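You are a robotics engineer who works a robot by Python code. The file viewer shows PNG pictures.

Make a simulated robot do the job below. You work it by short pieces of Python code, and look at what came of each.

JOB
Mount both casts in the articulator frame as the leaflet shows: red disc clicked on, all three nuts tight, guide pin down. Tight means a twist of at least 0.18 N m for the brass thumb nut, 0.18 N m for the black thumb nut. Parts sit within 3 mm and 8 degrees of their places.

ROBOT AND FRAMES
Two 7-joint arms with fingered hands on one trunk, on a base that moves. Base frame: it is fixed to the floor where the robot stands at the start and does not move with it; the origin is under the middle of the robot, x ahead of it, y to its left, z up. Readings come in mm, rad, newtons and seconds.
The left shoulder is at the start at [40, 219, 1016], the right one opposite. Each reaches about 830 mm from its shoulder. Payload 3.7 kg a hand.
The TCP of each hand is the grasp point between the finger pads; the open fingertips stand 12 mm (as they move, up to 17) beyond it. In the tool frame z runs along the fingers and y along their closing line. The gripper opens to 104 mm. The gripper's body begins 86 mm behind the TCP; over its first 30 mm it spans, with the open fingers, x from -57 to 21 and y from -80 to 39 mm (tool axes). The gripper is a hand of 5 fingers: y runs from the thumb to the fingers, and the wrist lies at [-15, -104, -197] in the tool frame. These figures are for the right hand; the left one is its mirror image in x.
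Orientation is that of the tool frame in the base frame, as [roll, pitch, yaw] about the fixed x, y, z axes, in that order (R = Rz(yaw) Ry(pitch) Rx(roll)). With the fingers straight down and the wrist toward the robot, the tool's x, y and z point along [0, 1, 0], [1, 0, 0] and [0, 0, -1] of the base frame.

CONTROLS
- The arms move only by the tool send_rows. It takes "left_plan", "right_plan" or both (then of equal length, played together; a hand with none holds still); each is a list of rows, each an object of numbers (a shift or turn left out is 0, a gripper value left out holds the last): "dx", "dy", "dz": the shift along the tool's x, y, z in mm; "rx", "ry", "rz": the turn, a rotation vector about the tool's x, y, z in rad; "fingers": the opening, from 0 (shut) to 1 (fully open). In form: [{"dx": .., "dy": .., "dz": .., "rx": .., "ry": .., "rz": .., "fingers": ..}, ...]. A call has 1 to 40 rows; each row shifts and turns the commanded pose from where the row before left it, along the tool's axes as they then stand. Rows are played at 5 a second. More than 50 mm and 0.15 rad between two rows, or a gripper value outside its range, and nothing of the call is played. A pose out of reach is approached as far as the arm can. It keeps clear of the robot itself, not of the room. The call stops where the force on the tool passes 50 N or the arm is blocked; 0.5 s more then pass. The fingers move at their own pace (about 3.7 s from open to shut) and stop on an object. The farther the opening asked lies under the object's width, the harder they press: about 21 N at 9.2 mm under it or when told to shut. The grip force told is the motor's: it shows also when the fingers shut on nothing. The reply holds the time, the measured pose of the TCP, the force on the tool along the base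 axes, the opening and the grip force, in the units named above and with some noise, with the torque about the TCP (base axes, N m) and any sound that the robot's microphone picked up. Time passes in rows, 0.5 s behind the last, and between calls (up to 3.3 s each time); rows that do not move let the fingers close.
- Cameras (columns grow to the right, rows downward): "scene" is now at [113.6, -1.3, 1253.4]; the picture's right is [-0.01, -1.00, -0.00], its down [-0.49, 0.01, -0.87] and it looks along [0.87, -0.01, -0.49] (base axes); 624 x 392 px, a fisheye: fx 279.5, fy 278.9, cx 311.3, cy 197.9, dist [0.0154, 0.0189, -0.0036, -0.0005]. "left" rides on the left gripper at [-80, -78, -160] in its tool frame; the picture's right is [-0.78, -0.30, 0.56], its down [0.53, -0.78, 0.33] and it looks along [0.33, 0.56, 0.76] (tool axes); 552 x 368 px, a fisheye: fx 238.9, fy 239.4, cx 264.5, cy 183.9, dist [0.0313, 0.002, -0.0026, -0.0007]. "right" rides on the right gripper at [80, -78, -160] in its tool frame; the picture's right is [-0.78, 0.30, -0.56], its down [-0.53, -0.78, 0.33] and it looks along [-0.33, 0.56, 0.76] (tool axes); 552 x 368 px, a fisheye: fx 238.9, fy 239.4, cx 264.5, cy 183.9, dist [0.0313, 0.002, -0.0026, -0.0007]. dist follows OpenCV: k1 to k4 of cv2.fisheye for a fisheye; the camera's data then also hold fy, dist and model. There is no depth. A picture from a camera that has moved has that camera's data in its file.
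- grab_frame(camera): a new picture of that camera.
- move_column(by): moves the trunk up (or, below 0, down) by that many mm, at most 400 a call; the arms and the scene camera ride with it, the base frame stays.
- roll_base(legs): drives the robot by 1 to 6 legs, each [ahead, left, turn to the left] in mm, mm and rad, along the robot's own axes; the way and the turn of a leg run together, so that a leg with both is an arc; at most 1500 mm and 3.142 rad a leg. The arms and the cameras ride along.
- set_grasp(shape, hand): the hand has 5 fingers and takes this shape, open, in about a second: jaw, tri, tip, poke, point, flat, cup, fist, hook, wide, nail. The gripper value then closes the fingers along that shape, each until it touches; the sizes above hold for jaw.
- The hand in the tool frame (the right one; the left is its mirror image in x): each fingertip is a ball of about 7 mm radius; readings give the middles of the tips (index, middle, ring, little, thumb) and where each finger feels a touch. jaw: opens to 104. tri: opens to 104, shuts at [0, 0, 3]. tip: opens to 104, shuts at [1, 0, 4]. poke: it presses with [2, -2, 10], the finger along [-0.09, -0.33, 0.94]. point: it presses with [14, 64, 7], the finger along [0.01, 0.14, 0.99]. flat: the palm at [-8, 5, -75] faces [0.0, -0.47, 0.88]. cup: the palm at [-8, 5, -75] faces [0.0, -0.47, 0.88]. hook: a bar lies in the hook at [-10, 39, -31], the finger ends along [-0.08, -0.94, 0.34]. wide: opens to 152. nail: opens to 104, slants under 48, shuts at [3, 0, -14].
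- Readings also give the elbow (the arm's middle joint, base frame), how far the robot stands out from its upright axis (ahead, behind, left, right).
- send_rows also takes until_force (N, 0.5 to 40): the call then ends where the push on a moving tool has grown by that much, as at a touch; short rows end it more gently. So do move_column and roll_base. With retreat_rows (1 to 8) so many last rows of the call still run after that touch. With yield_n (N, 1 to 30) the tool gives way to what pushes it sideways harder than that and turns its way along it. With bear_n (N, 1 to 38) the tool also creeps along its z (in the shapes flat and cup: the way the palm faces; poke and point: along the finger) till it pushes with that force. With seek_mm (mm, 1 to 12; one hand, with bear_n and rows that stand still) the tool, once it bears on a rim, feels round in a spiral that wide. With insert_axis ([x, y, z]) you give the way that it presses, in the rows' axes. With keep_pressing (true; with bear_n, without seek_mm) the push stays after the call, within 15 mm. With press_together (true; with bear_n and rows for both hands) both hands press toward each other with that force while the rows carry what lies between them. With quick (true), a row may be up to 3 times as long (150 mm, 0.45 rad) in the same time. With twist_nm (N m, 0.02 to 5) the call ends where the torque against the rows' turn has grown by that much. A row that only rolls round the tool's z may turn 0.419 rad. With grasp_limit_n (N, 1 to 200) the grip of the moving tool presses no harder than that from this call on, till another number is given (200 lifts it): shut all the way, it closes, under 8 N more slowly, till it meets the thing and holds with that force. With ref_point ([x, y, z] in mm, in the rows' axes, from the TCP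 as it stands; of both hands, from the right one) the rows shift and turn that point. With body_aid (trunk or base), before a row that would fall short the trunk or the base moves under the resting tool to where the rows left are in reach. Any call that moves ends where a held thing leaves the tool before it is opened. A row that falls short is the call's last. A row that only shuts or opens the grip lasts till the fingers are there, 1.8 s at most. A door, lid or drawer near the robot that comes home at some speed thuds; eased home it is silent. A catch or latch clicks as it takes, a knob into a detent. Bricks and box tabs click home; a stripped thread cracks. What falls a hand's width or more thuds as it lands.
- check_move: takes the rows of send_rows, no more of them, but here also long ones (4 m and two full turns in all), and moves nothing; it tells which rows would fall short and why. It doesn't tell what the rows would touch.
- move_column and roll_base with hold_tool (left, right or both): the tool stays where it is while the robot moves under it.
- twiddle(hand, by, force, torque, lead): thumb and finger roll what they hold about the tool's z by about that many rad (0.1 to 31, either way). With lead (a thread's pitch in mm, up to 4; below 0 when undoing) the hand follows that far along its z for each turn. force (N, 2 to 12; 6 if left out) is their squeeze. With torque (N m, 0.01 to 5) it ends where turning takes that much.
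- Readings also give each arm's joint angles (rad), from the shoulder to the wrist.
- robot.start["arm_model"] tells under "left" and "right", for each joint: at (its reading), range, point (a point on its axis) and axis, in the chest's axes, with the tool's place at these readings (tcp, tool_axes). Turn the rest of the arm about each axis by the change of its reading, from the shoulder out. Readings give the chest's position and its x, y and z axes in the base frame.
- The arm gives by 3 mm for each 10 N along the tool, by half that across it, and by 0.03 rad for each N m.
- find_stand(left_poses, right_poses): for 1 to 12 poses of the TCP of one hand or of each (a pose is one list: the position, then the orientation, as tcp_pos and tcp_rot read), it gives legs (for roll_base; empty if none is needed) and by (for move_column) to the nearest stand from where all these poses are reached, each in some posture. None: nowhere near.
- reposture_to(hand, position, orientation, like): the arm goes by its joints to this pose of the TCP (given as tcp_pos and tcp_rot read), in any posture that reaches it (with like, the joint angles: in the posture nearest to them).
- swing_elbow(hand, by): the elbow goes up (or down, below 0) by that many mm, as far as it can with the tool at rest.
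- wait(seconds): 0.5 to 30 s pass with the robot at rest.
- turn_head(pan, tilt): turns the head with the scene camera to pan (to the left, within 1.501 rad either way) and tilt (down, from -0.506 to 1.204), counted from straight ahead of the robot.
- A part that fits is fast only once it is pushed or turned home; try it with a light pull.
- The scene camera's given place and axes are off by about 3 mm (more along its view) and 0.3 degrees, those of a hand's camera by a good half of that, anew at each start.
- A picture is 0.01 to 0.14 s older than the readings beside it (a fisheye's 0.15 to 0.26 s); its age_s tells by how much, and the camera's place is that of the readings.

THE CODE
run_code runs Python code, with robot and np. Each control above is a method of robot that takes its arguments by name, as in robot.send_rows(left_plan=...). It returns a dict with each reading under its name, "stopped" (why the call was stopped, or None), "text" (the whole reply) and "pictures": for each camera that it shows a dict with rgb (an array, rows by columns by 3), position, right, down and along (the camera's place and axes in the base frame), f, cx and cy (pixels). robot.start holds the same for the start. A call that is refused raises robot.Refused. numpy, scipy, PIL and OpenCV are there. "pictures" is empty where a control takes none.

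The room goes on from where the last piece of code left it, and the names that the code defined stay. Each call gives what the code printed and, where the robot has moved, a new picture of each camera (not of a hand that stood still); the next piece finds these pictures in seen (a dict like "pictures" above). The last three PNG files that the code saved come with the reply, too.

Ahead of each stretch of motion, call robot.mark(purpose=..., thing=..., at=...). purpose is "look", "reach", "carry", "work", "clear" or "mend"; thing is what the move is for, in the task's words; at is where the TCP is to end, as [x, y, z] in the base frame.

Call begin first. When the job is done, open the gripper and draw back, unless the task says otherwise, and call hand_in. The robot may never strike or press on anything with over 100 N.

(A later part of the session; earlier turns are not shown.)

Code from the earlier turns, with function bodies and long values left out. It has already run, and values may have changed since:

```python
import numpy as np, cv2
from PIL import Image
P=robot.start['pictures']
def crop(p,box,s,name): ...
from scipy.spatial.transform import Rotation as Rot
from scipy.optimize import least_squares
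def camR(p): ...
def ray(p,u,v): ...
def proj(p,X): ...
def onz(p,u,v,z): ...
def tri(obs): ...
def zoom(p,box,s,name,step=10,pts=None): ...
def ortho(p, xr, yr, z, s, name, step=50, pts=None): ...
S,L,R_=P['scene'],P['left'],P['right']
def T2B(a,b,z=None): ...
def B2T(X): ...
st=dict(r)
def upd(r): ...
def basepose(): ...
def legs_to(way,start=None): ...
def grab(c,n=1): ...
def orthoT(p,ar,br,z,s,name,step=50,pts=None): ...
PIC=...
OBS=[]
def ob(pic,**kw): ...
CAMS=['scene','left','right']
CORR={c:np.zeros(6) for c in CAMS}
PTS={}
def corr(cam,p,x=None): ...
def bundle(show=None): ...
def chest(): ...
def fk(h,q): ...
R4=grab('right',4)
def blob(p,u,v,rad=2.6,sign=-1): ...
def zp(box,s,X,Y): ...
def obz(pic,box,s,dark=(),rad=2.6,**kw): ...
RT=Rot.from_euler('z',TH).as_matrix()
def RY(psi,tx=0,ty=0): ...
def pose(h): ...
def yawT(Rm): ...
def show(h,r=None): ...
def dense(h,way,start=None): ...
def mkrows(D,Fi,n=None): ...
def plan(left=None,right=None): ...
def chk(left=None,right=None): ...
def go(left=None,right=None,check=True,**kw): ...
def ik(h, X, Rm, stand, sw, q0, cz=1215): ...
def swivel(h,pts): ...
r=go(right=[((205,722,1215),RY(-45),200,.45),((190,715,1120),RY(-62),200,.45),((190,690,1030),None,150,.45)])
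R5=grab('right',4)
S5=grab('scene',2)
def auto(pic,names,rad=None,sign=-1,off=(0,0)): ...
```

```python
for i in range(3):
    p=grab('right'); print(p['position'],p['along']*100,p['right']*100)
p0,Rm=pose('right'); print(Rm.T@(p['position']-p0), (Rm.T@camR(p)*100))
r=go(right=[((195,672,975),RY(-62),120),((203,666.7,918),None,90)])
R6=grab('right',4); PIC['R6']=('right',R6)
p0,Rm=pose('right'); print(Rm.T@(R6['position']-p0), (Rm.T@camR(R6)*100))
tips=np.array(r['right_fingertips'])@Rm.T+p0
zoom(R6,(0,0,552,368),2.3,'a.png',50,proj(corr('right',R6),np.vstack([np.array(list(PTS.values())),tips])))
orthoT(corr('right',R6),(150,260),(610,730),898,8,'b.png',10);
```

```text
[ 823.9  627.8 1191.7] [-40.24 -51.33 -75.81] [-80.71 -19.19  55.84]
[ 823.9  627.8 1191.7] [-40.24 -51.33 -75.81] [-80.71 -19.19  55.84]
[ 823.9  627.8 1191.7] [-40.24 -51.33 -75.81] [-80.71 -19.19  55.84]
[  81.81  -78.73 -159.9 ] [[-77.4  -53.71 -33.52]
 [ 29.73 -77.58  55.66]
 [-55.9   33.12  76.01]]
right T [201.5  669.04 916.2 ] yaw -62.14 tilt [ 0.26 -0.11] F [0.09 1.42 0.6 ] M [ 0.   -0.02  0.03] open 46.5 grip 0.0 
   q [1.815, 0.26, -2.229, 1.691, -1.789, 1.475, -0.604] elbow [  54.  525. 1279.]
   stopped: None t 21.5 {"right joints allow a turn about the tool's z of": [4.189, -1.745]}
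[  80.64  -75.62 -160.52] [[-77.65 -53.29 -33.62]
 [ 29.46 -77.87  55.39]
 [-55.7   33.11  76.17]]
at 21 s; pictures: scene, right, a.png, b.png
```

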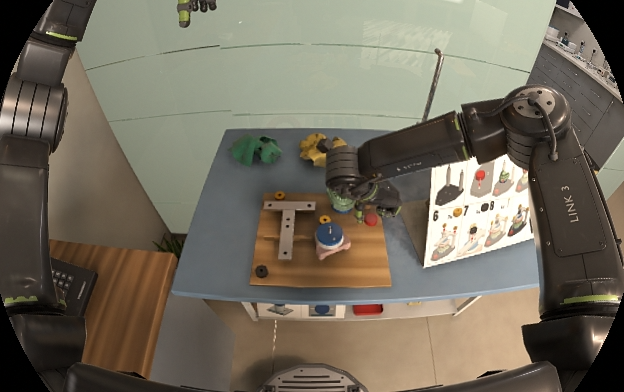

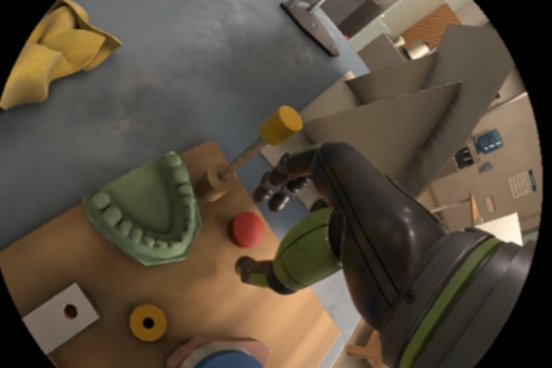

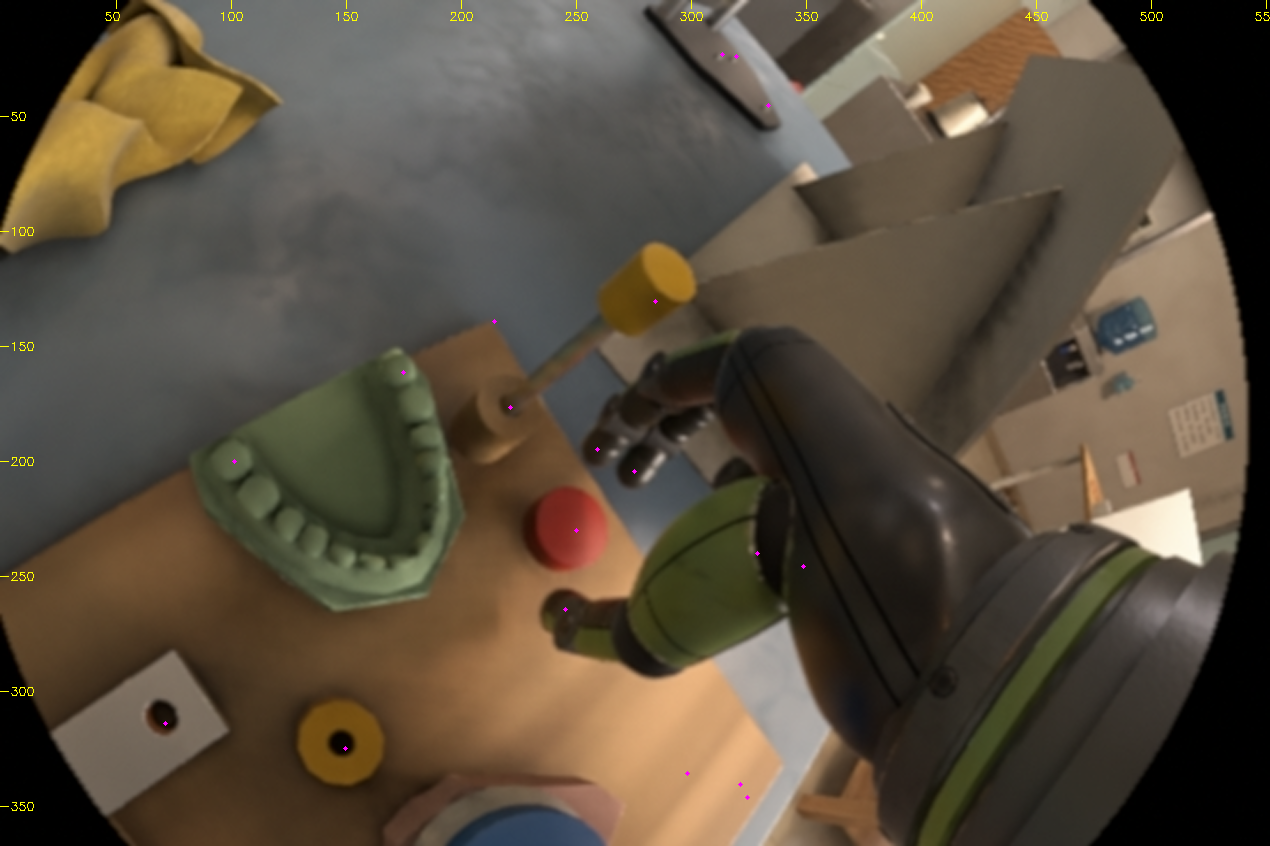

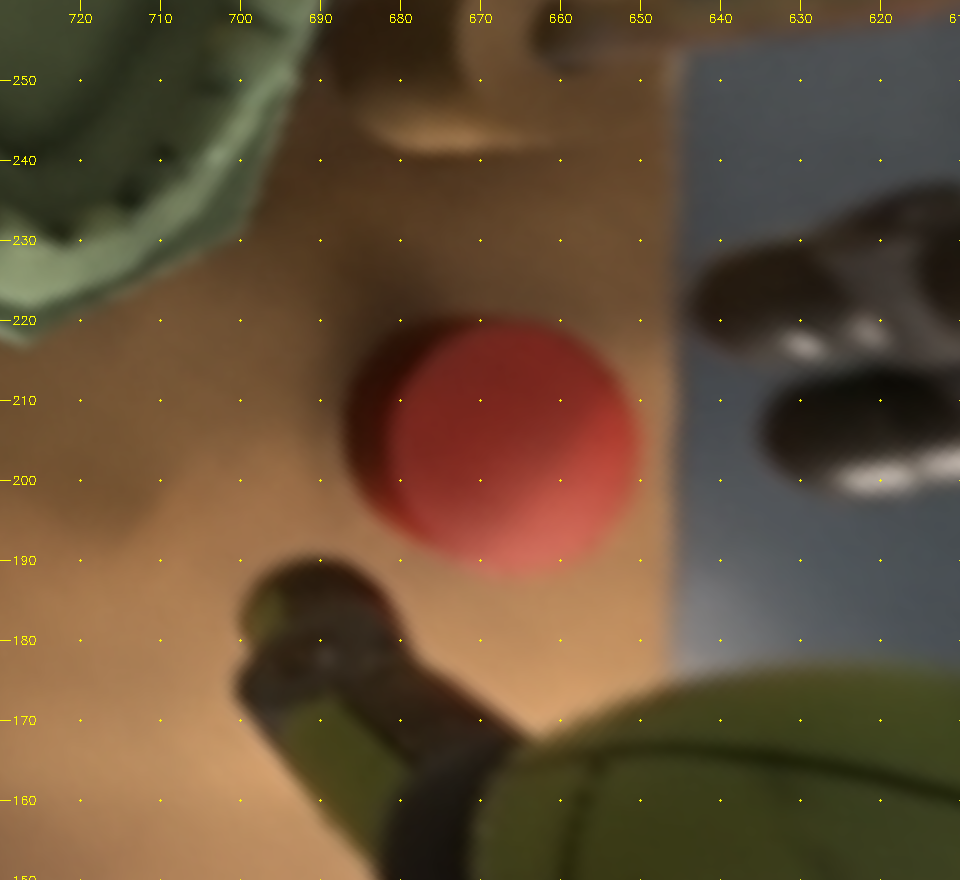

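```python
print(B2T(R6['position']),B2T(seen['right']['position']))
for i in range(3):
    r=upd(robot.wait(seconds=.5)); p=grab('right'); p0,Rm=pose('right')
    print(r['time'],B2T(p0),r['right_tcp_rot'],B2T(p['position']),Rm.T@(p['position']-p0),blob(p,148.5,322.5,8),r['chest position'])
print(blob(R6,148.5,322.5,8))
for h in ('left','right'):
    s0=robot.start; Rm=Rot.from_euler('xyz',s0[h+'_tcp_rot']).as_matrix(); print(Rm.T@(P[h]['position']-s0[h+'_tcp_pos']),Rm.T@camR(P[h])*100)
```

```text
[ 238.07  773.07 1076.9 ] [ 238.07  773.07 1076.9 ]
22.0 [201.58 669.1  916.2 ] [-3.137, 0.002, -0.135] [ 238.15  773.13 1076.9 ] [  80.64  -75.62 -160.52] (147.71, 323.52) [410.5, 930.6, 1216.3]
22.5 [201.66 669.16 916.3 ] [-3.137, 0.002, -0.135] [ 238.15  773.13 1077.1 ] [  80.54  -75.6  -160.62] (147.66, 323.47) [410.5, 930.5, 1216.3]
23.0 [201.66 669.16 916.3 ] [-3.137, 0.002, -0.135] [ 238.15  773.13 1077.1 ] [  80.54  -75.6  -160.62] (147.65, 323.47) [410.5, 930.6, 1216.3]
(148.04, 322.65)
[ -79.79  -77.61 -159.75] [[-77.58  53.58  33.34]
 [-29.81 -77.68  55.47]
 [ 55.61  33.1   76.23]]
[  80.68  -77.84 -160.2 ] [[-77.65 -53.45 -33.37]
 [ 29.55 -77.66  55.64]
 [-55.65  33.34  76.1 ]]
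at 23 s; pictures: scene
```

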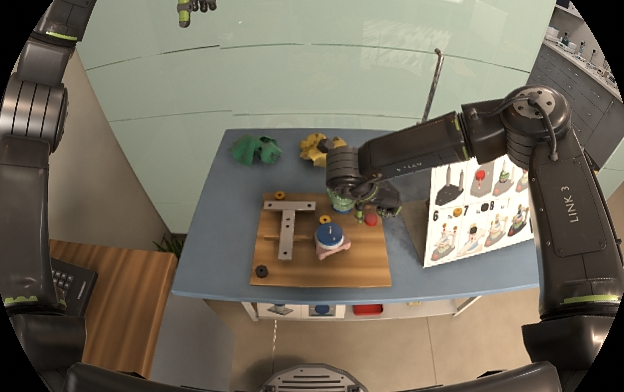

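```python
MOUNT={'left':[],'right':[]}
def logm(h,p,rd):
    Rm=Rot.from_euler('xyz',rd[h+'_tcp_rot']).as_matrix(); e=(Rm.T@(p['position']-rd[h+'_tcp_pos']),Rm.T@camR(p))
    if not MOUNT[h] or np.linalg.norm(MOUNT[h][-1][0]-e[0])>.35: MOUNT[h].append(e)
for h in MOUNT: logm(h,P[h],robot.start)
def look(name,cams=('right',),n=3,w=.5):
    if w: upd(robot.wait(seconds=w))
    out=[]
    for c in cams:
        p=grab(c,n); k=c[0].upper()+name; PIC[k]=(c,p); globals()[k]=p; out.append(p)
        if c!='scene': logm(c,p,st)
    return out
look('6',('right','left','scene'),w=0)
auto('R6',['tR','nut2'],off=(-1.5,-1.5),rad=9)
ob('R6',disc=tuple(proj(corr('right',R6),T2B(204.2,666.3,898))))
auto('L6',['tL','tR','tP','tS','tG','nut1','blk'])
auto('S6',['tL','tR','tP','tS','tG','nut1','nut2','blk'])
STALE={'S2','S3','L3','R3','S4','L4','R4','R5'}
import inspect
def bundle(show=None):
    cnt={}
    for o in OBS: cnt.setdefault(o[1],[]).append(o)
    names=[n for n in cnt if len(cnt[n])>1]; pics=sorted({o[0] for o in OBS})
    X0=[tri([(corr(*PIC[o[0]]),o[2],o[3]) for o in cnt[n]])[0] for n in names]
    x0=np.concatenate([np.concatenate([CORR[c] for c in CAMS]),np.zeros(6*len(pics)),np.ravel(X0)])
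    sig=np.concatenate([[2,2,3,.004,.004,.004],[1.2,1.2,1.8,.0025,.0025,.0025]*2]+[([1.3]*3+[.002]*3 if k in STALE else [.5]*3+[.001]*3) for k in pics]); n0=len(sig)
    grp={k:[o for o in OBS if o[0]==k and o[1] in names] for k in pics}
    gi={k:[names.index(o[1]) for o in grp[k]] for k in pics}; gu={k:np.array([o[2:] for o in grp[k]]) for k in pics}
    def f(x):
        res=[x[:n0]/sig]; X=x[n0:].reshape(-1,3)
        for i,k in enumerate(pics):
            if not grp[k]: continue
            c,p=PIC[k]; j=CAMS.index(c); q=corr(c,p,x[6*j:6*j+6]+x[18+6*i:24+6*i])
            res.append(((proj(q,X[gi[k]])-gu[k])/.3).ravel())
        return np.concatenate(res)
    s=least_squares(f,x0,x_scale=np.concatenate([sig,np.ones(3*len(names))]),loss='soft_l1',f_scale=2,max_nfev=15)
    for j,c in enumerate(CAMS): CORR[c]=s.x[6*j:6*j+6]; print(c,CORR[c][:3],np.degrees(CORR[c][3:]))
    for i,k in enumerate(pics): PC[k]=s.x[18+6*i:24+6*i]
    print({k:PC[k][:3].round(1).tolist() for k in pics})
    sd=np.sqrt(np.diag(np.linalg.inv(s.jac.T@s.jac)))[n0:].reshape(-1,3)
    for n,X,d in zip(names,s.x[n0:].reshape(-1,3),sd):
        PTS[n]=X
        if show is None or n in show: print(n,B2T(X),'sd',d,'err',{o[0]:round(float(np.linalg.norm(proj(C(o[0]),X)-o[2:])),1) for o in cnt[n]})
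PC={}
def C(k): return corr(PIC[k][0],PIC[k][1],CORR[PIC[k][0]]+PC.get(k,0))
bundle(['disc','nut2','tR','snap','postL','knob','upC'])
orthoT(C('R6'),(150,310),(630,800),898,7,'b.png',10);
```

```text
tR [-1.53 -2.22]; nut2 [-1.77 -1.28]; 
tL [-0.07  0.27]; tR [-0.08  0.24]; tP [0.03 0.29]; tS [0.16 0.24]; tG [-0.19  0.04]; nut1 [0.03 0.21]; blk [0.02 0.15]; 
tL [0.4  0.27]; tR [ 0.31 -0.01]; tP [0.34 0.32]; tS [0.38 0.14]; tG [ 0.29 -0.04]; nut1 [0.43 0.15]; nut2 [0.46 0.22]; blk [0.59 0.11]; 
scene [ 1.39 -0.48 -2.85] [-0.05  0.06  0.07]
left [ 0.57  1.1  -0.17] [-0.04  0.18  0.03]
right [ 0.41 -0.43  0.84] [-0.06  0.09  0.12]
{'L': [-0.0, 0.1, 0.0], 'L3': [-0.6, 1.4, 0.4], 'L4': [0.7, -0.2, -0.0], 'L6': [0.1, -0.1, -0.1], 'R': [0.0, -0.1, 0.1], 'R3': [0.1, -0.4, -0.1], 'R4': [0.8, 0.5, -1.4], 'R5': [-1.6, -0.4, 1.0], 'R6': [0.1, 0.1, 0.1], 'S': [0.3, 0.1, 0.1], 'S3': [-0.8, -0.6, -0.3], 'S4': [0.2, 0.0, -0.7], 'S6': [-0.2, -0.1, -0.1]}
postL [531.56 264.26 989.  ] sd [0.86 0.79 1.42] err {'S': 0.4, 'L': 0.2, 'R': 0.2, 'L3': 0.1, 'R3': 0.2, 'R5': 0.4}
snap [399.49 216.45 901.17] sd [0.79 0.83 1.5 ] err {'S': 0.5, 'L': 0.1, 'R': 0.2, 'L3': 0.1, 'R3': 0.1, 'R5': 0.9}
disc [204.38 665.68 899.57] sd [0.79 0.85 1.39] err {'S3': 0.3, 'L3': 0.2, 'S4': 0.1, 'R4': 0.3, 'L4': 0.2, 'R5': 0.1, 'R6': 0.1}
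knob [252.06 671.38 995.19] sd [0.74 0.84 1.34] err {'S3': 0.2, 'L3': 0.3, 'S4': 0.1, 'R4': 0.1, 'L4': 0.1, 'R5': 0.1}
upC [125.57 706.89 935.8 ] sd [0.86 0.87 1.39] err {'S3': 0.3, 'L3': 0.2, 'S4': 0.1, 'R4': 0.8, 'L4': 0.3, 'R5': 0.3}
tR [233.87 814.03 910.87] sd [0.83 0.86 1.53] err {'S4': 0.1, 'R4': 0.1, 'L4': 0.0, 'S3': 0.2, 'R5': 0.2, 'R6': 0.1, 'L6': 0.1, 'S6': 0.1}
nut2 [197.68 777.32 903.3 ] sd [0.81 0.86 1.46] err {'S4': 0.1, 'R4': 0.3, 'L4': 0.1, 'S3': 0.1, 'L3': 0.1, 'R5': 0.2, 'R6': 0.2, 'S6': 0.1}
at 23 s; pictures: b.png
```

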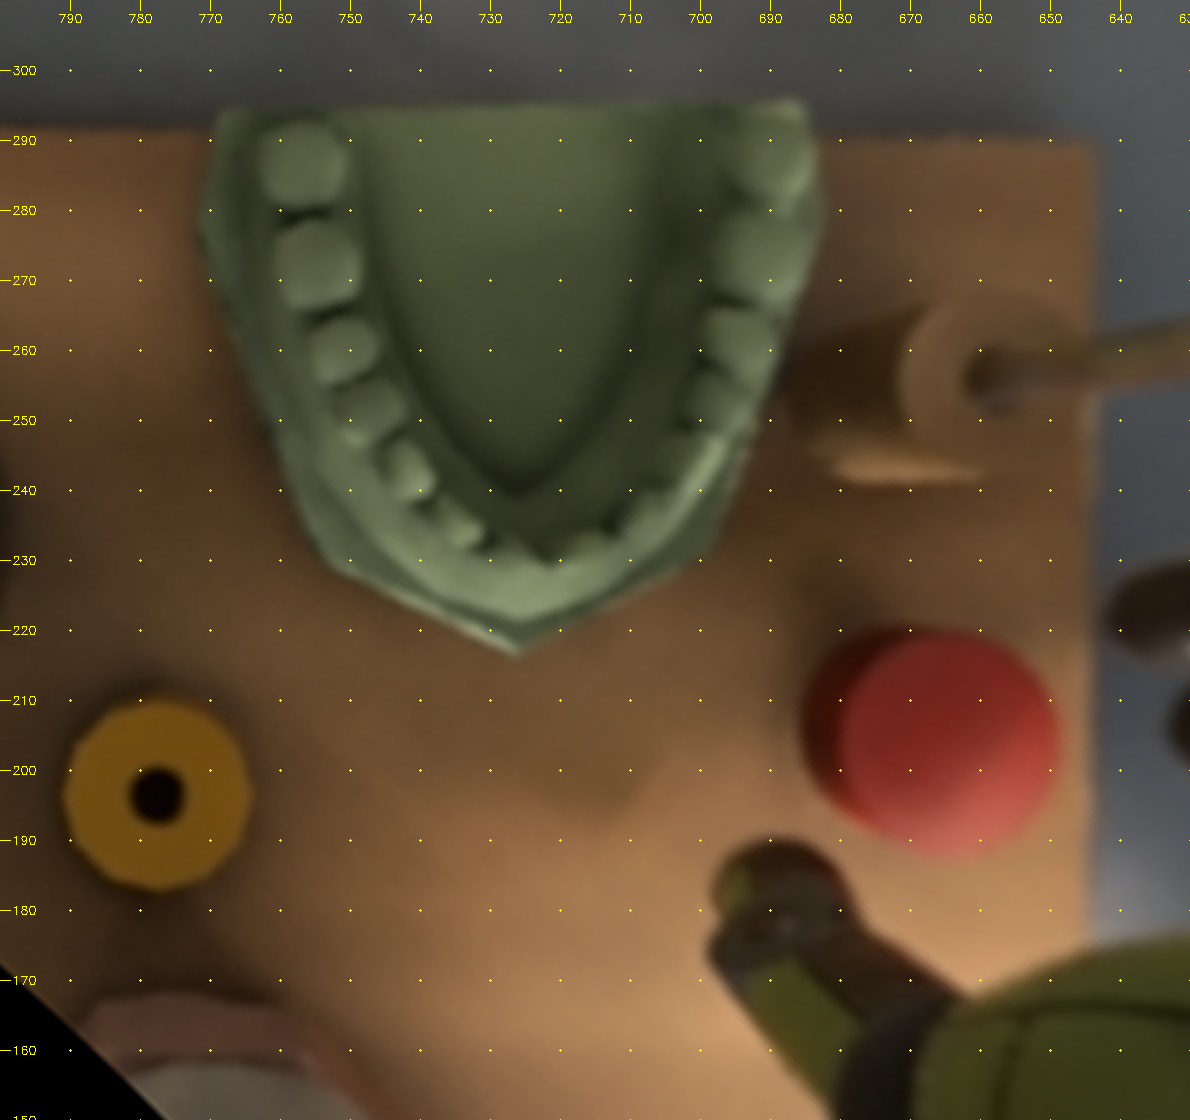

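```python
zoom(S5,(240,155,410,290),6,'a.png',10)
zoom(S6,(240,155,410,290),6,'b.png',10)
zoom(L6,(380,170,535,335),6,'c.png',10)
print(r['text'])
```

```text
time: 23.0
left_tcp_pos: [964.5, 760.3, 1352.7]
left_tcp_rot: [-3.139, 0.001, 0.965]
left_wrist_force: [0.6, 0.8, -0.9]
left_mean force: [-0.32, 0.23, -0.37]
left_torque: [-0.01, 0.0, -0.02]
left_opening: 103.6
left_grasp_force: 0.1
left_shape: jaw
left_fingertips: [[-6.9, 58.5, 2.1], [10.4, 59.5, 4.2], [28.7, 59.9, 0.0], [43.0, 57.1, -18.4], [0.7, -59.4, 2.1]]
left_joint angles: [1.932, 0.415, -0.925, 1.182, 1.101, -1.93, 0.595]
left_elbow: [853.3, 1026.4, 1331.1]
right_tcp_pos: [731.5, 534.7, 916.3]
right_tcp_rot: [-3.137, 0.002, -0.135]
right_wrist_force: [-0.4, 0.4, -0.3]
right_mean force: [0.06, -0.37, -0.21]
right_torque: [0.01, 0.02, 0.02]
right_opening: 46.5
right_grasp_force: 0.1
right_shape: tri
right_fingertips: [[9.2, 30.5, 4.0], [-9.0, 31.0, 3.8], [-24.5, -7.5, -54.6], [-36.6, -7.8, -62.6], [-0.4, -30.4, 3.4]]
right_joint angles: [1.817, 0.26, -2.229, 1.691, -1.789, 1.475, -0.604]
right_elbow: [527.3, 503.6, 1279.0]
trunk travel left (down, up): [-453.0, 19.0]
robot x, y, heading: [403.6, 932.5, -0.606]
stands out: [633.0, 303.0, 412.0, 356.0]
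chest position: [410.5, 930.6, 1216.3]
chest axes: [[0.8209, -0.5711, -0.0033], [0.5711, 0.8209, -0.0004], [0.0029, -0.0015, 1.0]]
head pan, tilt: [-0.002, 0.848]
at 23 s; pictures: a.png, b.png, c.png
```

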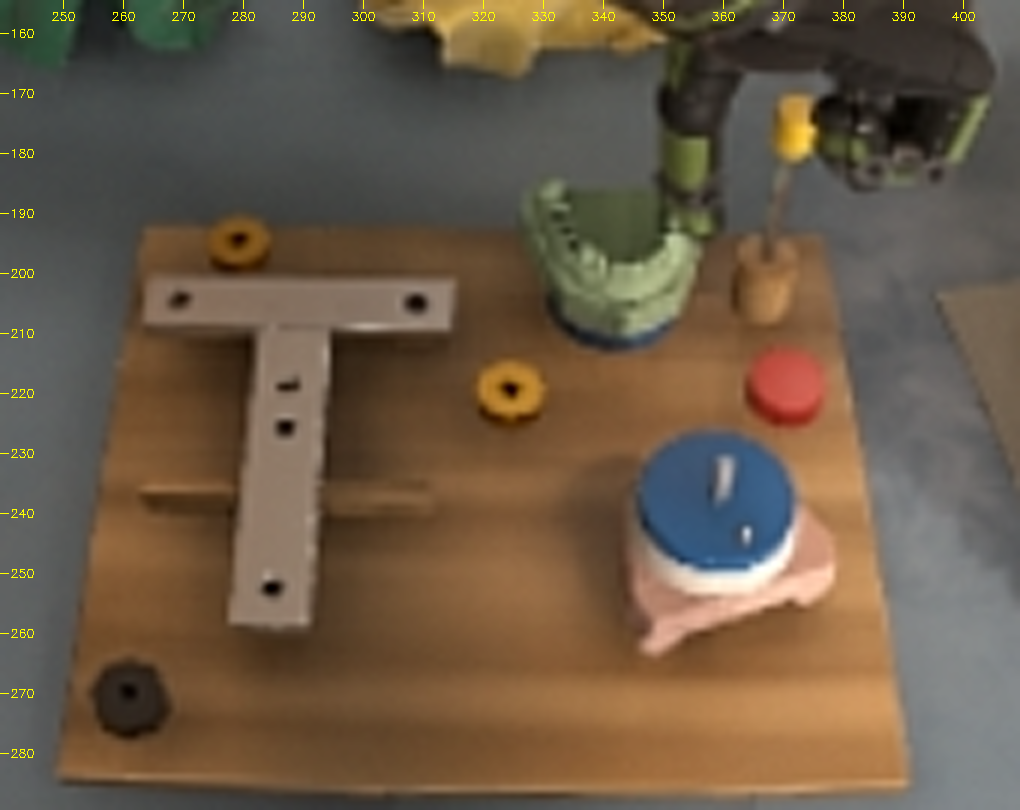

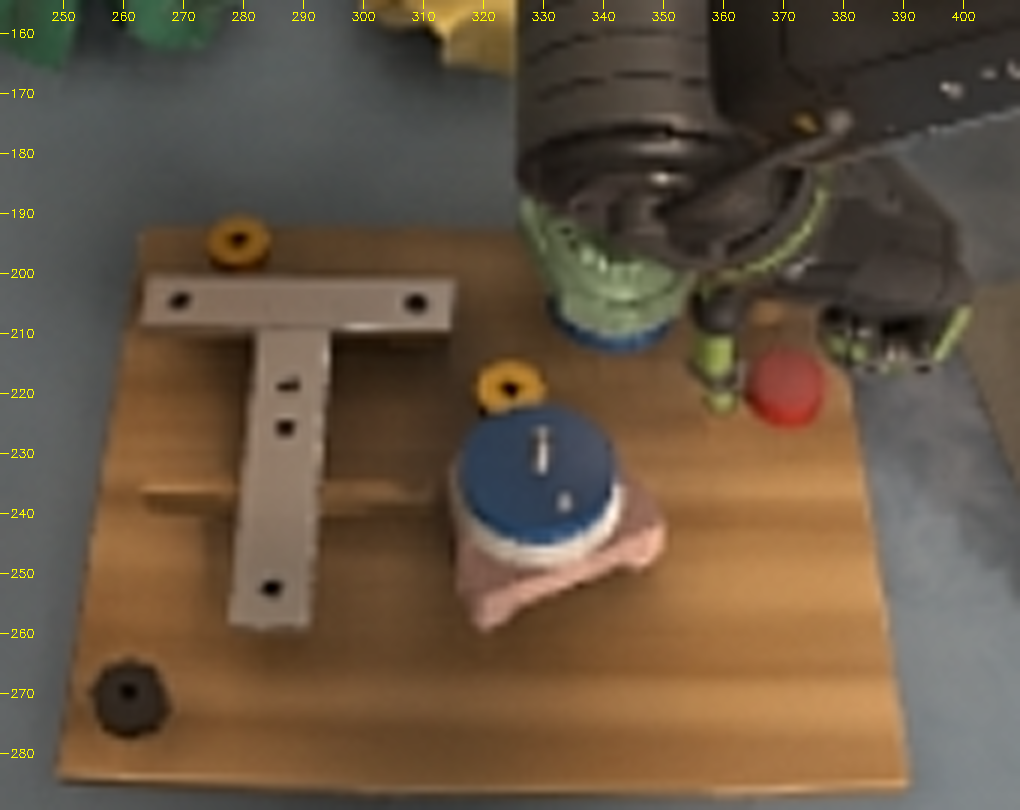

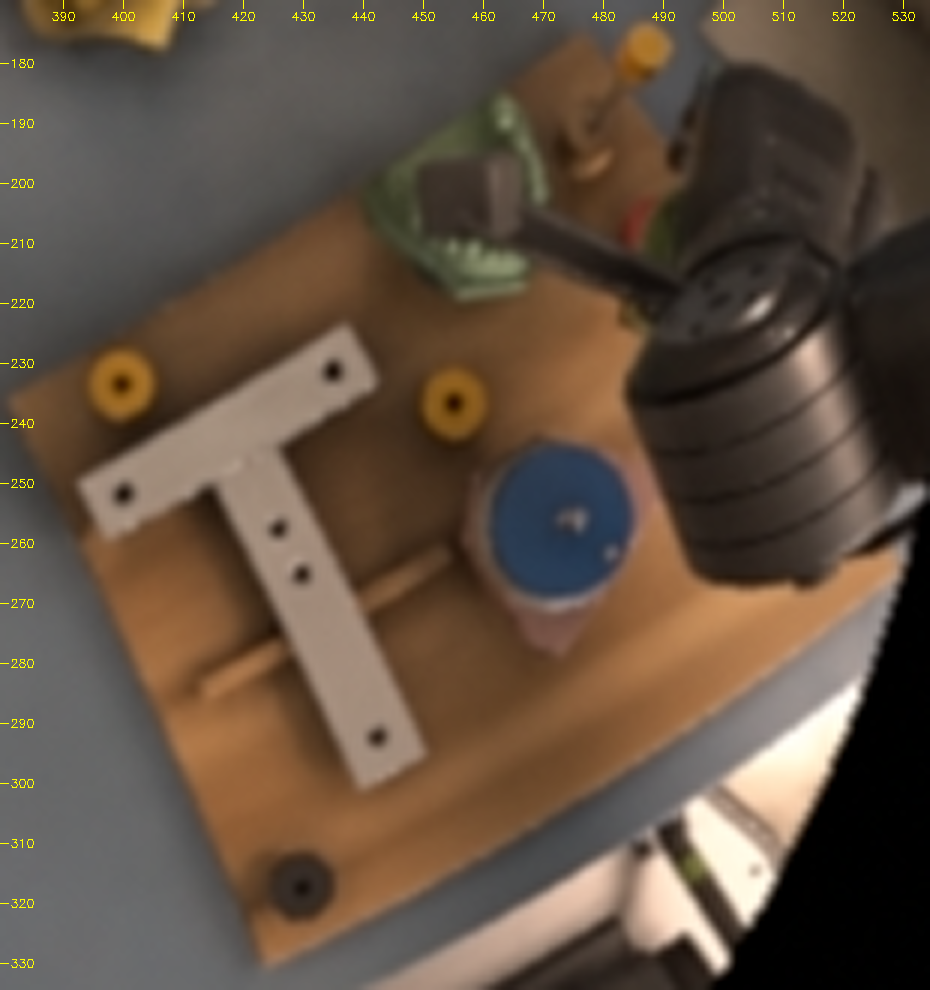

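```python
OBS[:]=[(o[0],o[1]+'_old',o[2],o[3]) if o[1] in('upC','upS','upP','knob') else o for o in OBS]
NOM={'left':np.array([-80,-78,-160.]),'right':np.array([80,-78,-160.])}
def mount(h):
    t=np.mean([m[0] for m in MOUNT[h]],0); t=np.clip(t,NOM[h]-.4,NOM[h]+.4)
    return t,Rot.from_matrix(np.array([m[1] for m in MOUNT[h]])).mean().as_matrix()
def poseP(h,p):
    t,M=mount(h); Rm=camR(p)@M.T; return p['position']-Rm@t,Rm
def poseR(h): return np.array(st[h+'_tcp_pos'],float),Rot.from_euler('xyz',st[h+'_tcp_rot']).as_matrix()
_pc={}
def pose(h):
    key=(h,st['time'])
    if key not in _pc:
        _pc[key]=grab(h); logm(h,_pc[key],st)
    return poseP(h,_pc[key])
def show(h,r=None):
    p,Rm=pose(h); ps=yawT(Rm); tl=np.degrees(Rot.from_matrix(RY(ps).T@Rm).as_rotvec())
    print(h,'T',B2T(p),'read',B2T(st[h+'_tcp_pos']),'yaw %.2f'%ps,'tilt',tl[:2],'F',RT.T@np.array(st[h+'_wrist_force']),'M',RT.T@np.array(st[h+'_torque']),'open',st[h+'_opening'],'grip',st[h+'_grasp_force'],'\n   q',st[h+'_joint angles'],'elbow',B2T(st[h+'_elbow']).round())
    if r is not None:
        ex={k:v for k,v in r.items() if k not in robot.start and k!='text'}
        print('   stopped:',r['stopped'],'t',r.get('time'),ex)
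def rel(h,d,n=1,f=None,dyaw=0):
    Rm=pose(h)[1]; v=Rm.T@RT@np.array(d,float)/n; w=Rm.T@np.array([0,0,np.radians(dyaw)])/n; rows=[]
    for i in range(n):
        vv=Rot.from_rotvec(-w*i).apply(v); row=dict(zip(['dx','dy','dz','rx','ry','rz'],map(float,np.r_[vv,w])))
        if f is not None: row['fingers']=f
        rows.append(row)
    return rows
def send(h,rows,**kw):
    r=upd(robot.send_rows(**{h+'_plan':rows},**kw)); show(h,r); return r
p=B2T(pose('right')[0]); print(p)
r=send('right',rel('right',np.array([204.4,665.7,906])-p,3,f=.4)+rel('right',[0,0,-9],6),until_force=3)
print(r['right_fingertips'])
```

```text
[202.41 667.58 916.49]
right T [203.27 663.36 900.94] read [203.87 664.34 899.2 ] yaw -62.20 tilt [ 0.36 -0.16] F [ 0.69 -0.62  0.9 ] M [ 0.03 -0.02 -0.01] open 41.2 grip 0.0 
   q [1.758, 0.272, -2.211, 1.667, -1.841, 1.482, -0.604] elbow [  58.  522. 1264.]
   stopped: stopped in row 9 (right hand): the force on the tool changed by as much as was asked; the commanded pose now lies on the row's line, as far along as the tool got t 25.6 {'right_touch': [[13.3, 29.0, 11.7], None, None, None, None], "right joints allow a turn about the tool's z of": [4.189, -1.745], 'stopped in row 9 (right hand)': "the force on the tool changed by as much as was asked; the commanded pose now lies on the row's line, as far along as the tool got"}
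[[9.3, 28.0, 4.0], [-9.0, 28.7, 4.1], [-24.5, -7.5, -54.6], [-37.2, -7.5, -60.2], [0.0, -28.4, 2.9]]
at 26 s; pictures: scene, right
```

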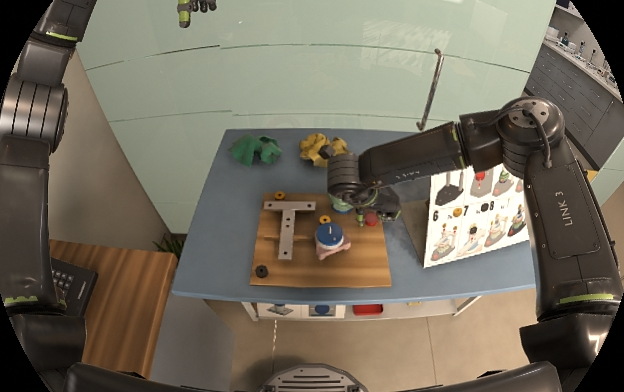

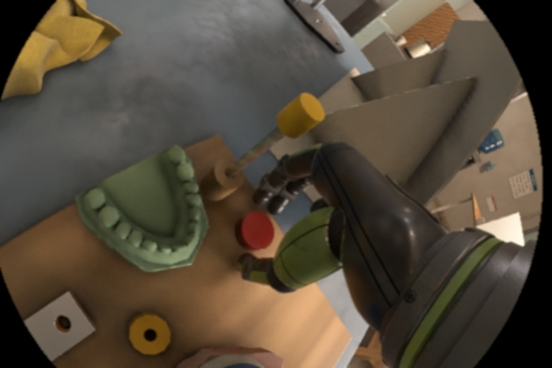

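```python
look('7')
auto('R7',['tR','nut2'],rad=10)
show('right')
orthoT(C('R7'),(150,310),(630,800),899,7,'b.png',10);
```

```text
tR [3.28 1.75]; nut2 [3.82 1.21]; 
right T [203.3  663.55 901.01] read [203.84 664.57 899.2 ] yaw -62.19 tilt [ 0.38 -0.15] F [-0.42 -0.79  0.5 ] M [-0.01 -0.02 -0.02] open 41.3 grip 0.1 
   q [1.758, 0.272, -2.211, 1.665, -1.841, 1.482, -0.604] elbow [  58.  522. 1264.]
at 26 s; pictures: scene, b.png
```

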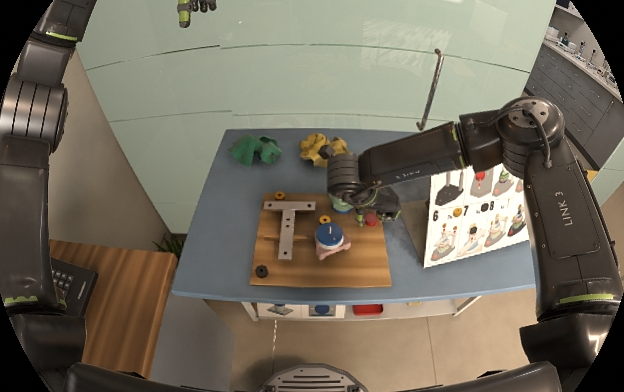

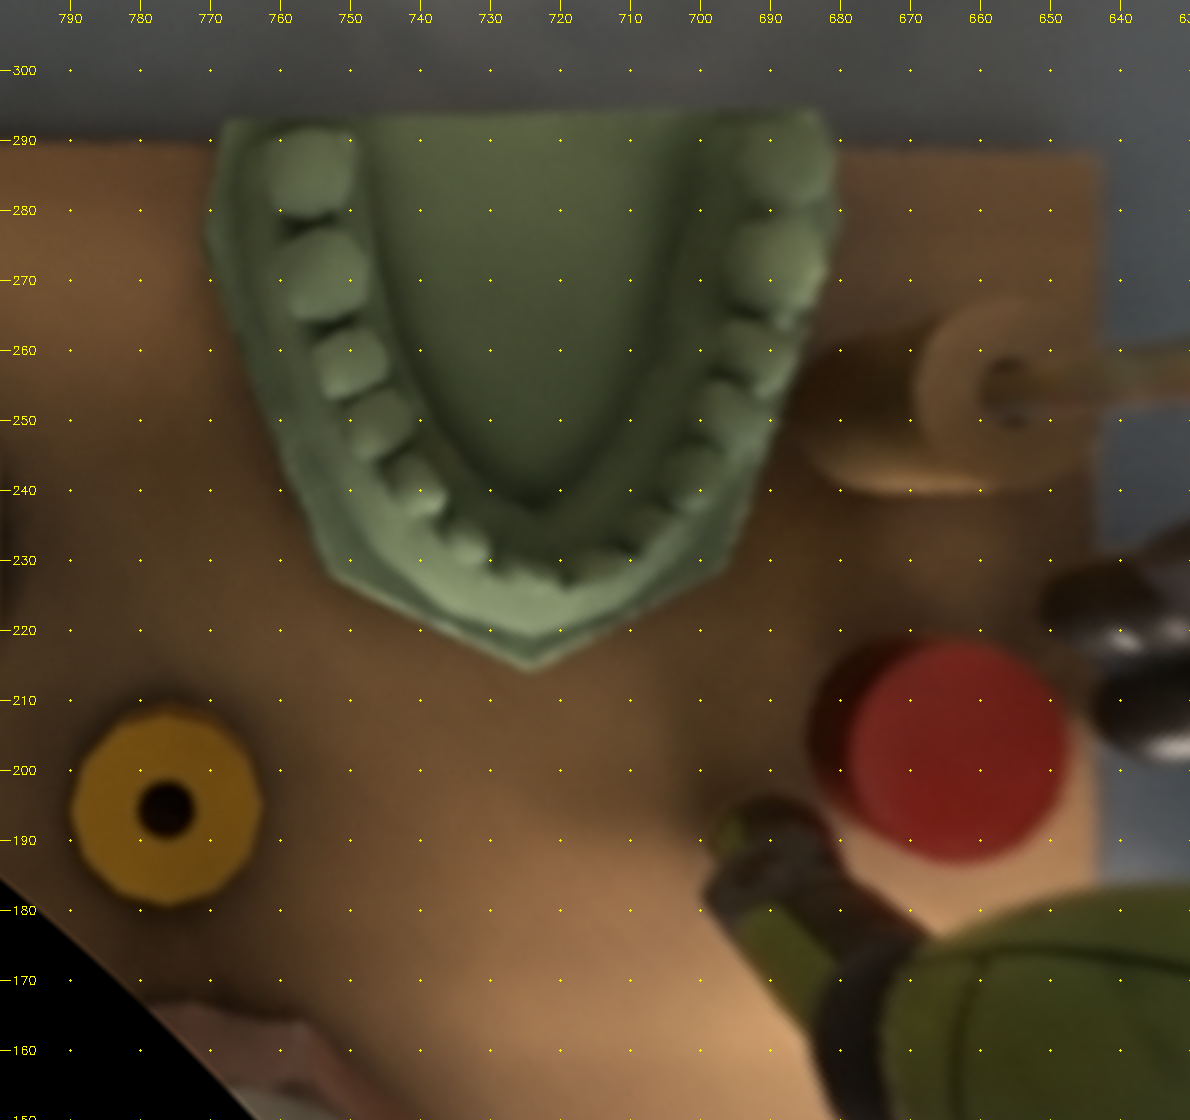

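```python
STALE|={'R6','R7','L6','S6','S','L','R'}
r=send('right',rel('right',[0,0,.6],1,f=.3)+[{'fingers':.15},{},{}])
print(r['right_fingertips'])
robot.mark(purpose="carry",thing="red disc",at=T2B(399,216,906).tolist())
r=send('right',rel('right',[0,0,24],3))
print(r['right_fingertips'])
look('8')
zoom(R8,(200,150,340,300),6,'a.png')
```

```text
right T [203.29 663.6  900.98] read [203.86 664.71 899.2 ] yaw -62.19 tilt [ 0.4  -0.16] F [0.75 0.66 0.4 ] M [-0.02  0.01  0.04] open 26.7 grip 21.1 
   q [1.758, 0.272, -2.211, 1.667, -1.841, 1.482, -0.606] elbow [  58.  522. 1264.]
   stopped: None t 28.1 {'left_mean force': [0.09, -0.06, 0.2], 'right_mean force': [-0.19, 0.1, 0.66], 'right_touch': [[6.7, 17.4, 2.6], [-7.2, 16.0, 3.5], None, None, [-0.3, -14.0, 1.5]], "right joints allow a turn about the tool's z of": [4.189, -1.745]}
[[8.7, 20.9, 2.7], [-8.9, 20.4, 3.2], [-24.9, -5.8, -64.8], [-35.1, -6.8, -69.9], [0.9, -17.9, 2.7]]
right T [204.38 666.92 924.37] read [205.22 665.56 923.5 ] yaw -62.25 tilt [ 0.42 -0.23] F [-0.13 -0.34  0.1 ] M [-0.02  0.02 -0.02] open 26.7 grip 21.3 
   q [1.803, 0.286, -2.187, 1.691, -1.808, 1.511, -0.627] elbow [  54.  515. 1275.]
   stopped: None t 29.1 {'right_touch': [[7.0, 16.8, 2.8], [-7.2, 15.3, 3.5], None, None, [0.4, -14.3, 1.8]], "right joints allow a turn about the tool's z of": [4.189, -1.745]}
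[[8.7, 20.9, 2.7], [-8.9, 20.4, 3.2], [-25.8, -5.1, -65.2], [-37.3, -6.5, -69.9], [0.9, -17.9, 2.7]]
at 30 s; pictures: scene, right, a.png
```

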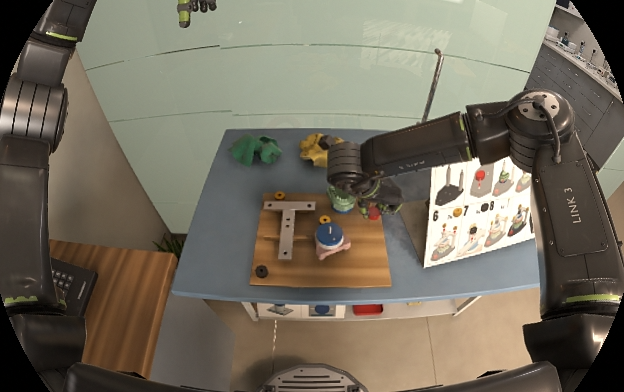

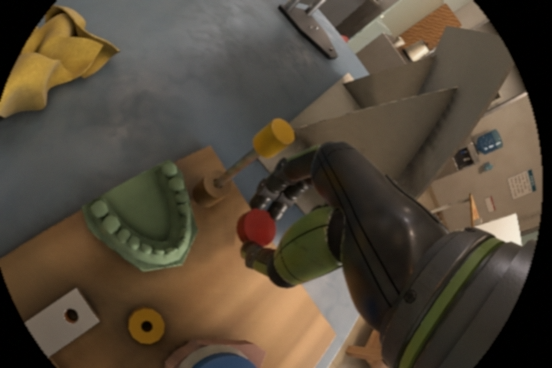

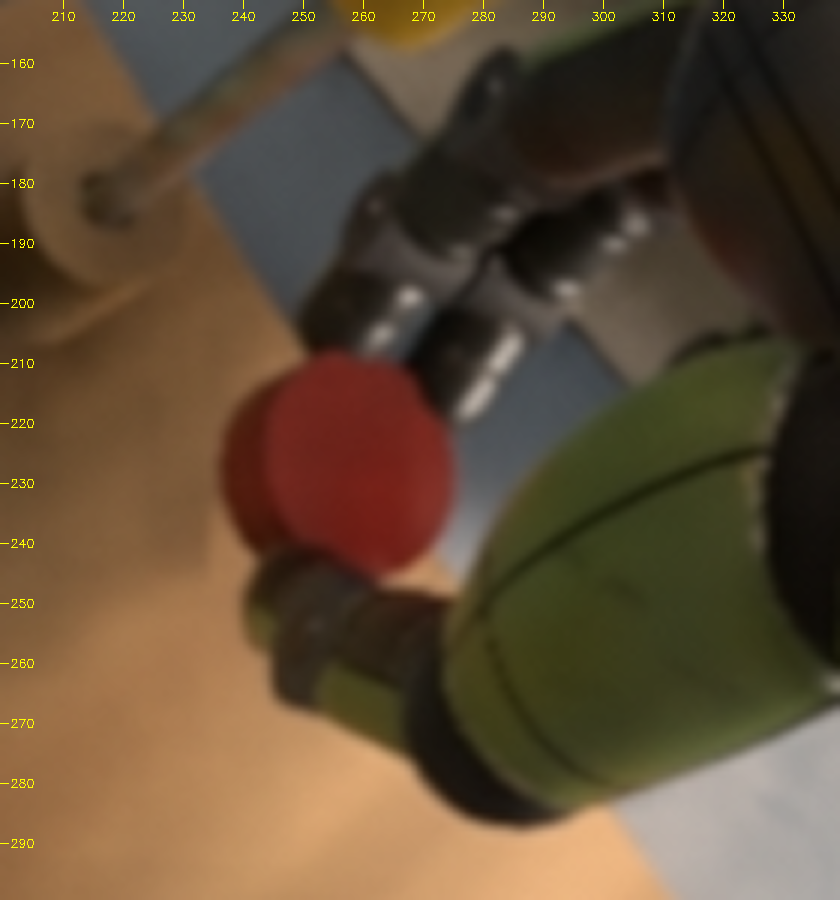

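```python
def toolplane(h,p,x,name,s=5):
    p0,Rm=poseP(h,p); ys=np.arange(-100,90,1/s); zs=np.arange(-130,20,1/s); Z,Y=np.meshgrid(zs,ys,indexing='ij')
    X=np.stack([np.full(Z.shape,x),Y,Z],-1)@Rm.T+p0; uv=proj(corr(h,p),X).astype(np.float32)
    im=cv2.remap(p['rgb'],uv[...,0],uv[...,1],cv2.INTER_CUBIC)
    for y in range(-100,90,10):
        cv2.putText(im,str(y),((y+100)*s-8,12),0,.35,(255,255,0),1)
        for z in range(-130,20,10): cv2.circle(im,((y+100)*s,(z+130)*s),1,(255,255,0),-1)
    for z in range(-130,20,10): cv2.putText(im,str(z),(2,(z+130)*s),0,.35,(255,255,0),1)
    if name: Image.fromarray(im).save(name)
    return im
Image.fromarray(np.vstack([toolplane('right',R4,9,None),toolplane('right',R5,9,None)])).save('a.png')
auto('R8',['tR','nut2'],rad=9)
bundle([])
Image.fromarray(np.hstack([orthoT(C(k),(205,300),(680,785),916,6,None,10) for k in ('R7','R5')])).save('b.png')
Image.fromarray(np.hstack([orthoT(C(k),(205,300),(680,785),z,6,None,10) for k,z in (('L4',916),('S4',889))])).save('c.png')
```

```text
tR [-0.83  1.97]; nut2 [-0.18  1.93]; 
scene [ 0.96 -0.5  -2.97] [-0.05  0.01  0.07]
left [ 0.34  1.2  -0.19] [-0.06  0.14  0.06]
right [ 0.09 -0.56  0.87] [-0.08  0.05  0.11]
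{'L': [0.1, 0.1, 0.2], 'L3': [-0.7, 1.5, 0.2], 'L4': [0.8, -0.1, -0.2], 'L6': [0.2, -0.1, -0.3], 'R': [0.1, -0.3, 0.5], 'R3': [0.2, -0.4, -0.1], 'R4': [0.8, 0.3, -1.6], 'R5': [-1.2, 0.0, 0.5], 'R6': [0.5, 0.7, -0.7], 'R7': [-1.8, 0.1, -1.0], 'R8': [0.2, -0.1, 0.4], 'S': [0.9, 0.4, 0.8], 'S3': [-0.8, -0.6, -0.2], 'S4': [0.4, 0.0, -0.7], 'S6': [-0.1, -0.1, -0.4]}
at 30 s; pictures: a.png, b.png, c.png
```

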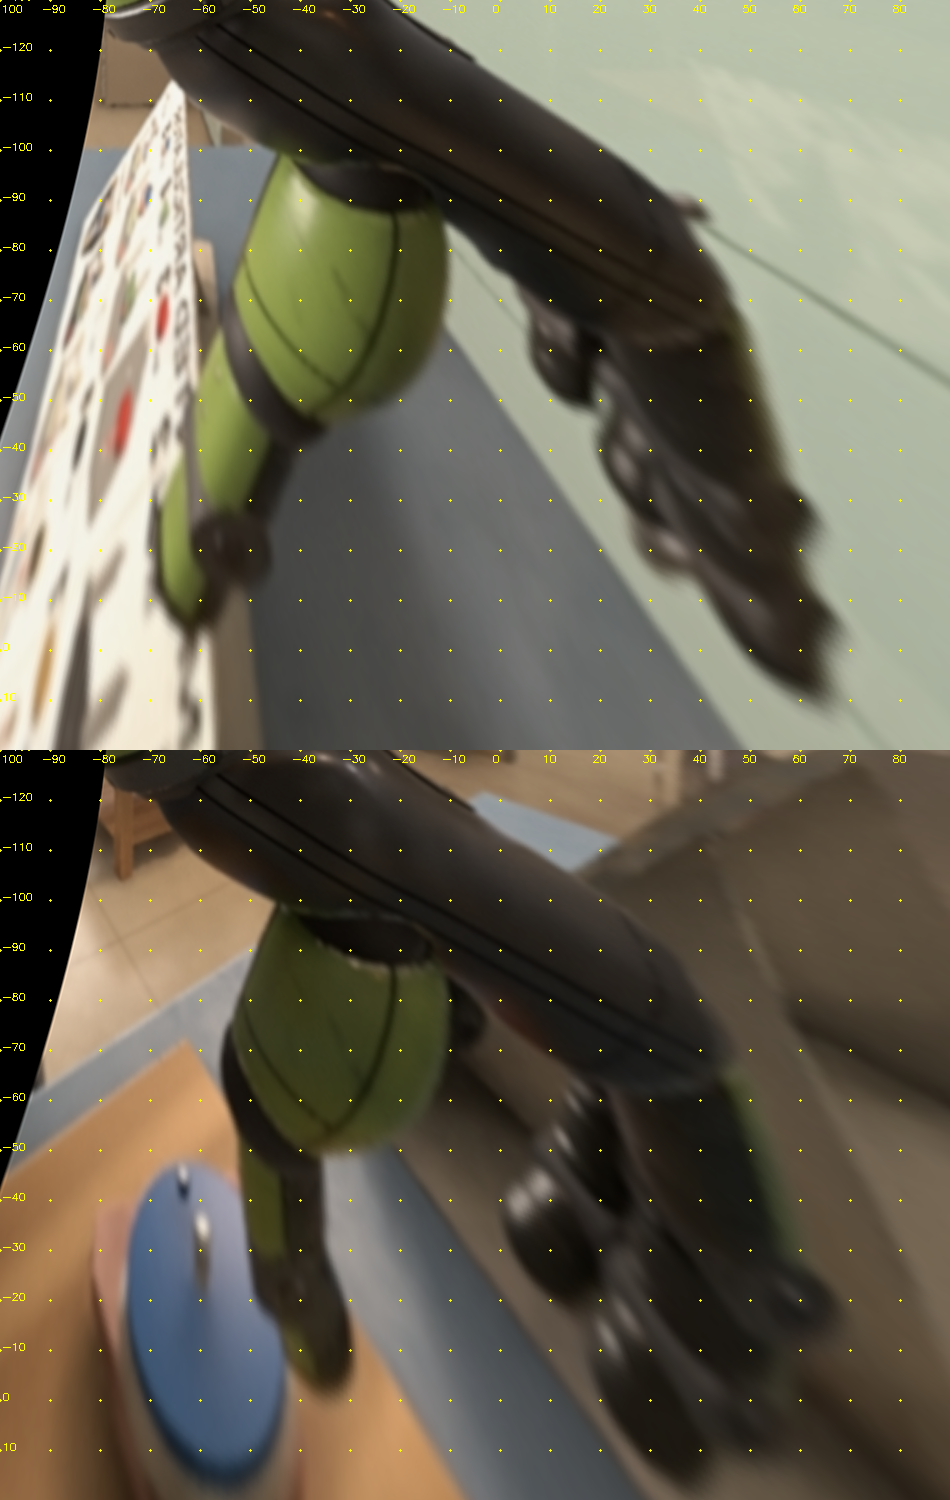

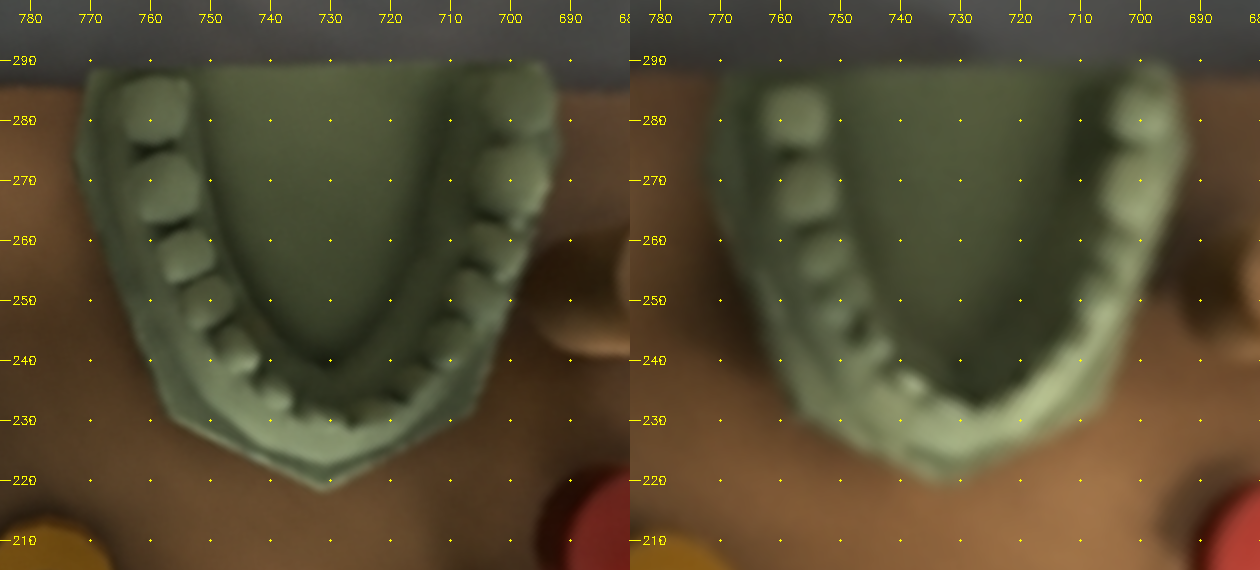

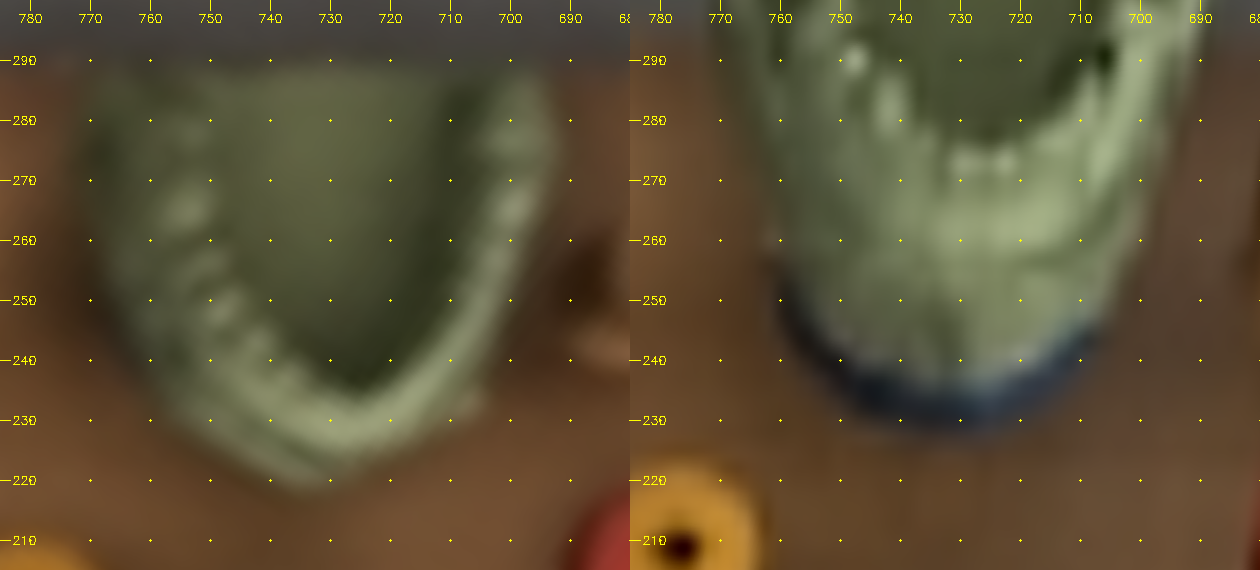

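```python
def boxpts(p,hx,hy,z0,z1): return np.array([[x,y,z] for x in(-hx,hx) for y in(-hy,hy) for z in(z0,z1)]+[[0,0,0]])@camR(p).T+p['position']
zoom(S,(365,0,510,110),7,'a.png',10,proj(C('S'),boxpts(R_,15,15,-26,0)))
zoom(L6,(435,170,552,280),8,'b.png',10,proj(C('L6'),boxpts(R6,15,15,-26,0)))
print(B2T(tri([(C('S4'),432,130.5),(C('S3'),187.5,119),(C('L3'),302,268)])[0]),B2T(tri([(C('S4'),423.5,266),(C('S3'),214,251.5),(C('R4'),154.5,343)])[0]))
```

```text
[ 222.73  582.18 1146.08] [ 74.63 556.25 889.1 ]
at 30 s; pictures: a.png, b.png
```

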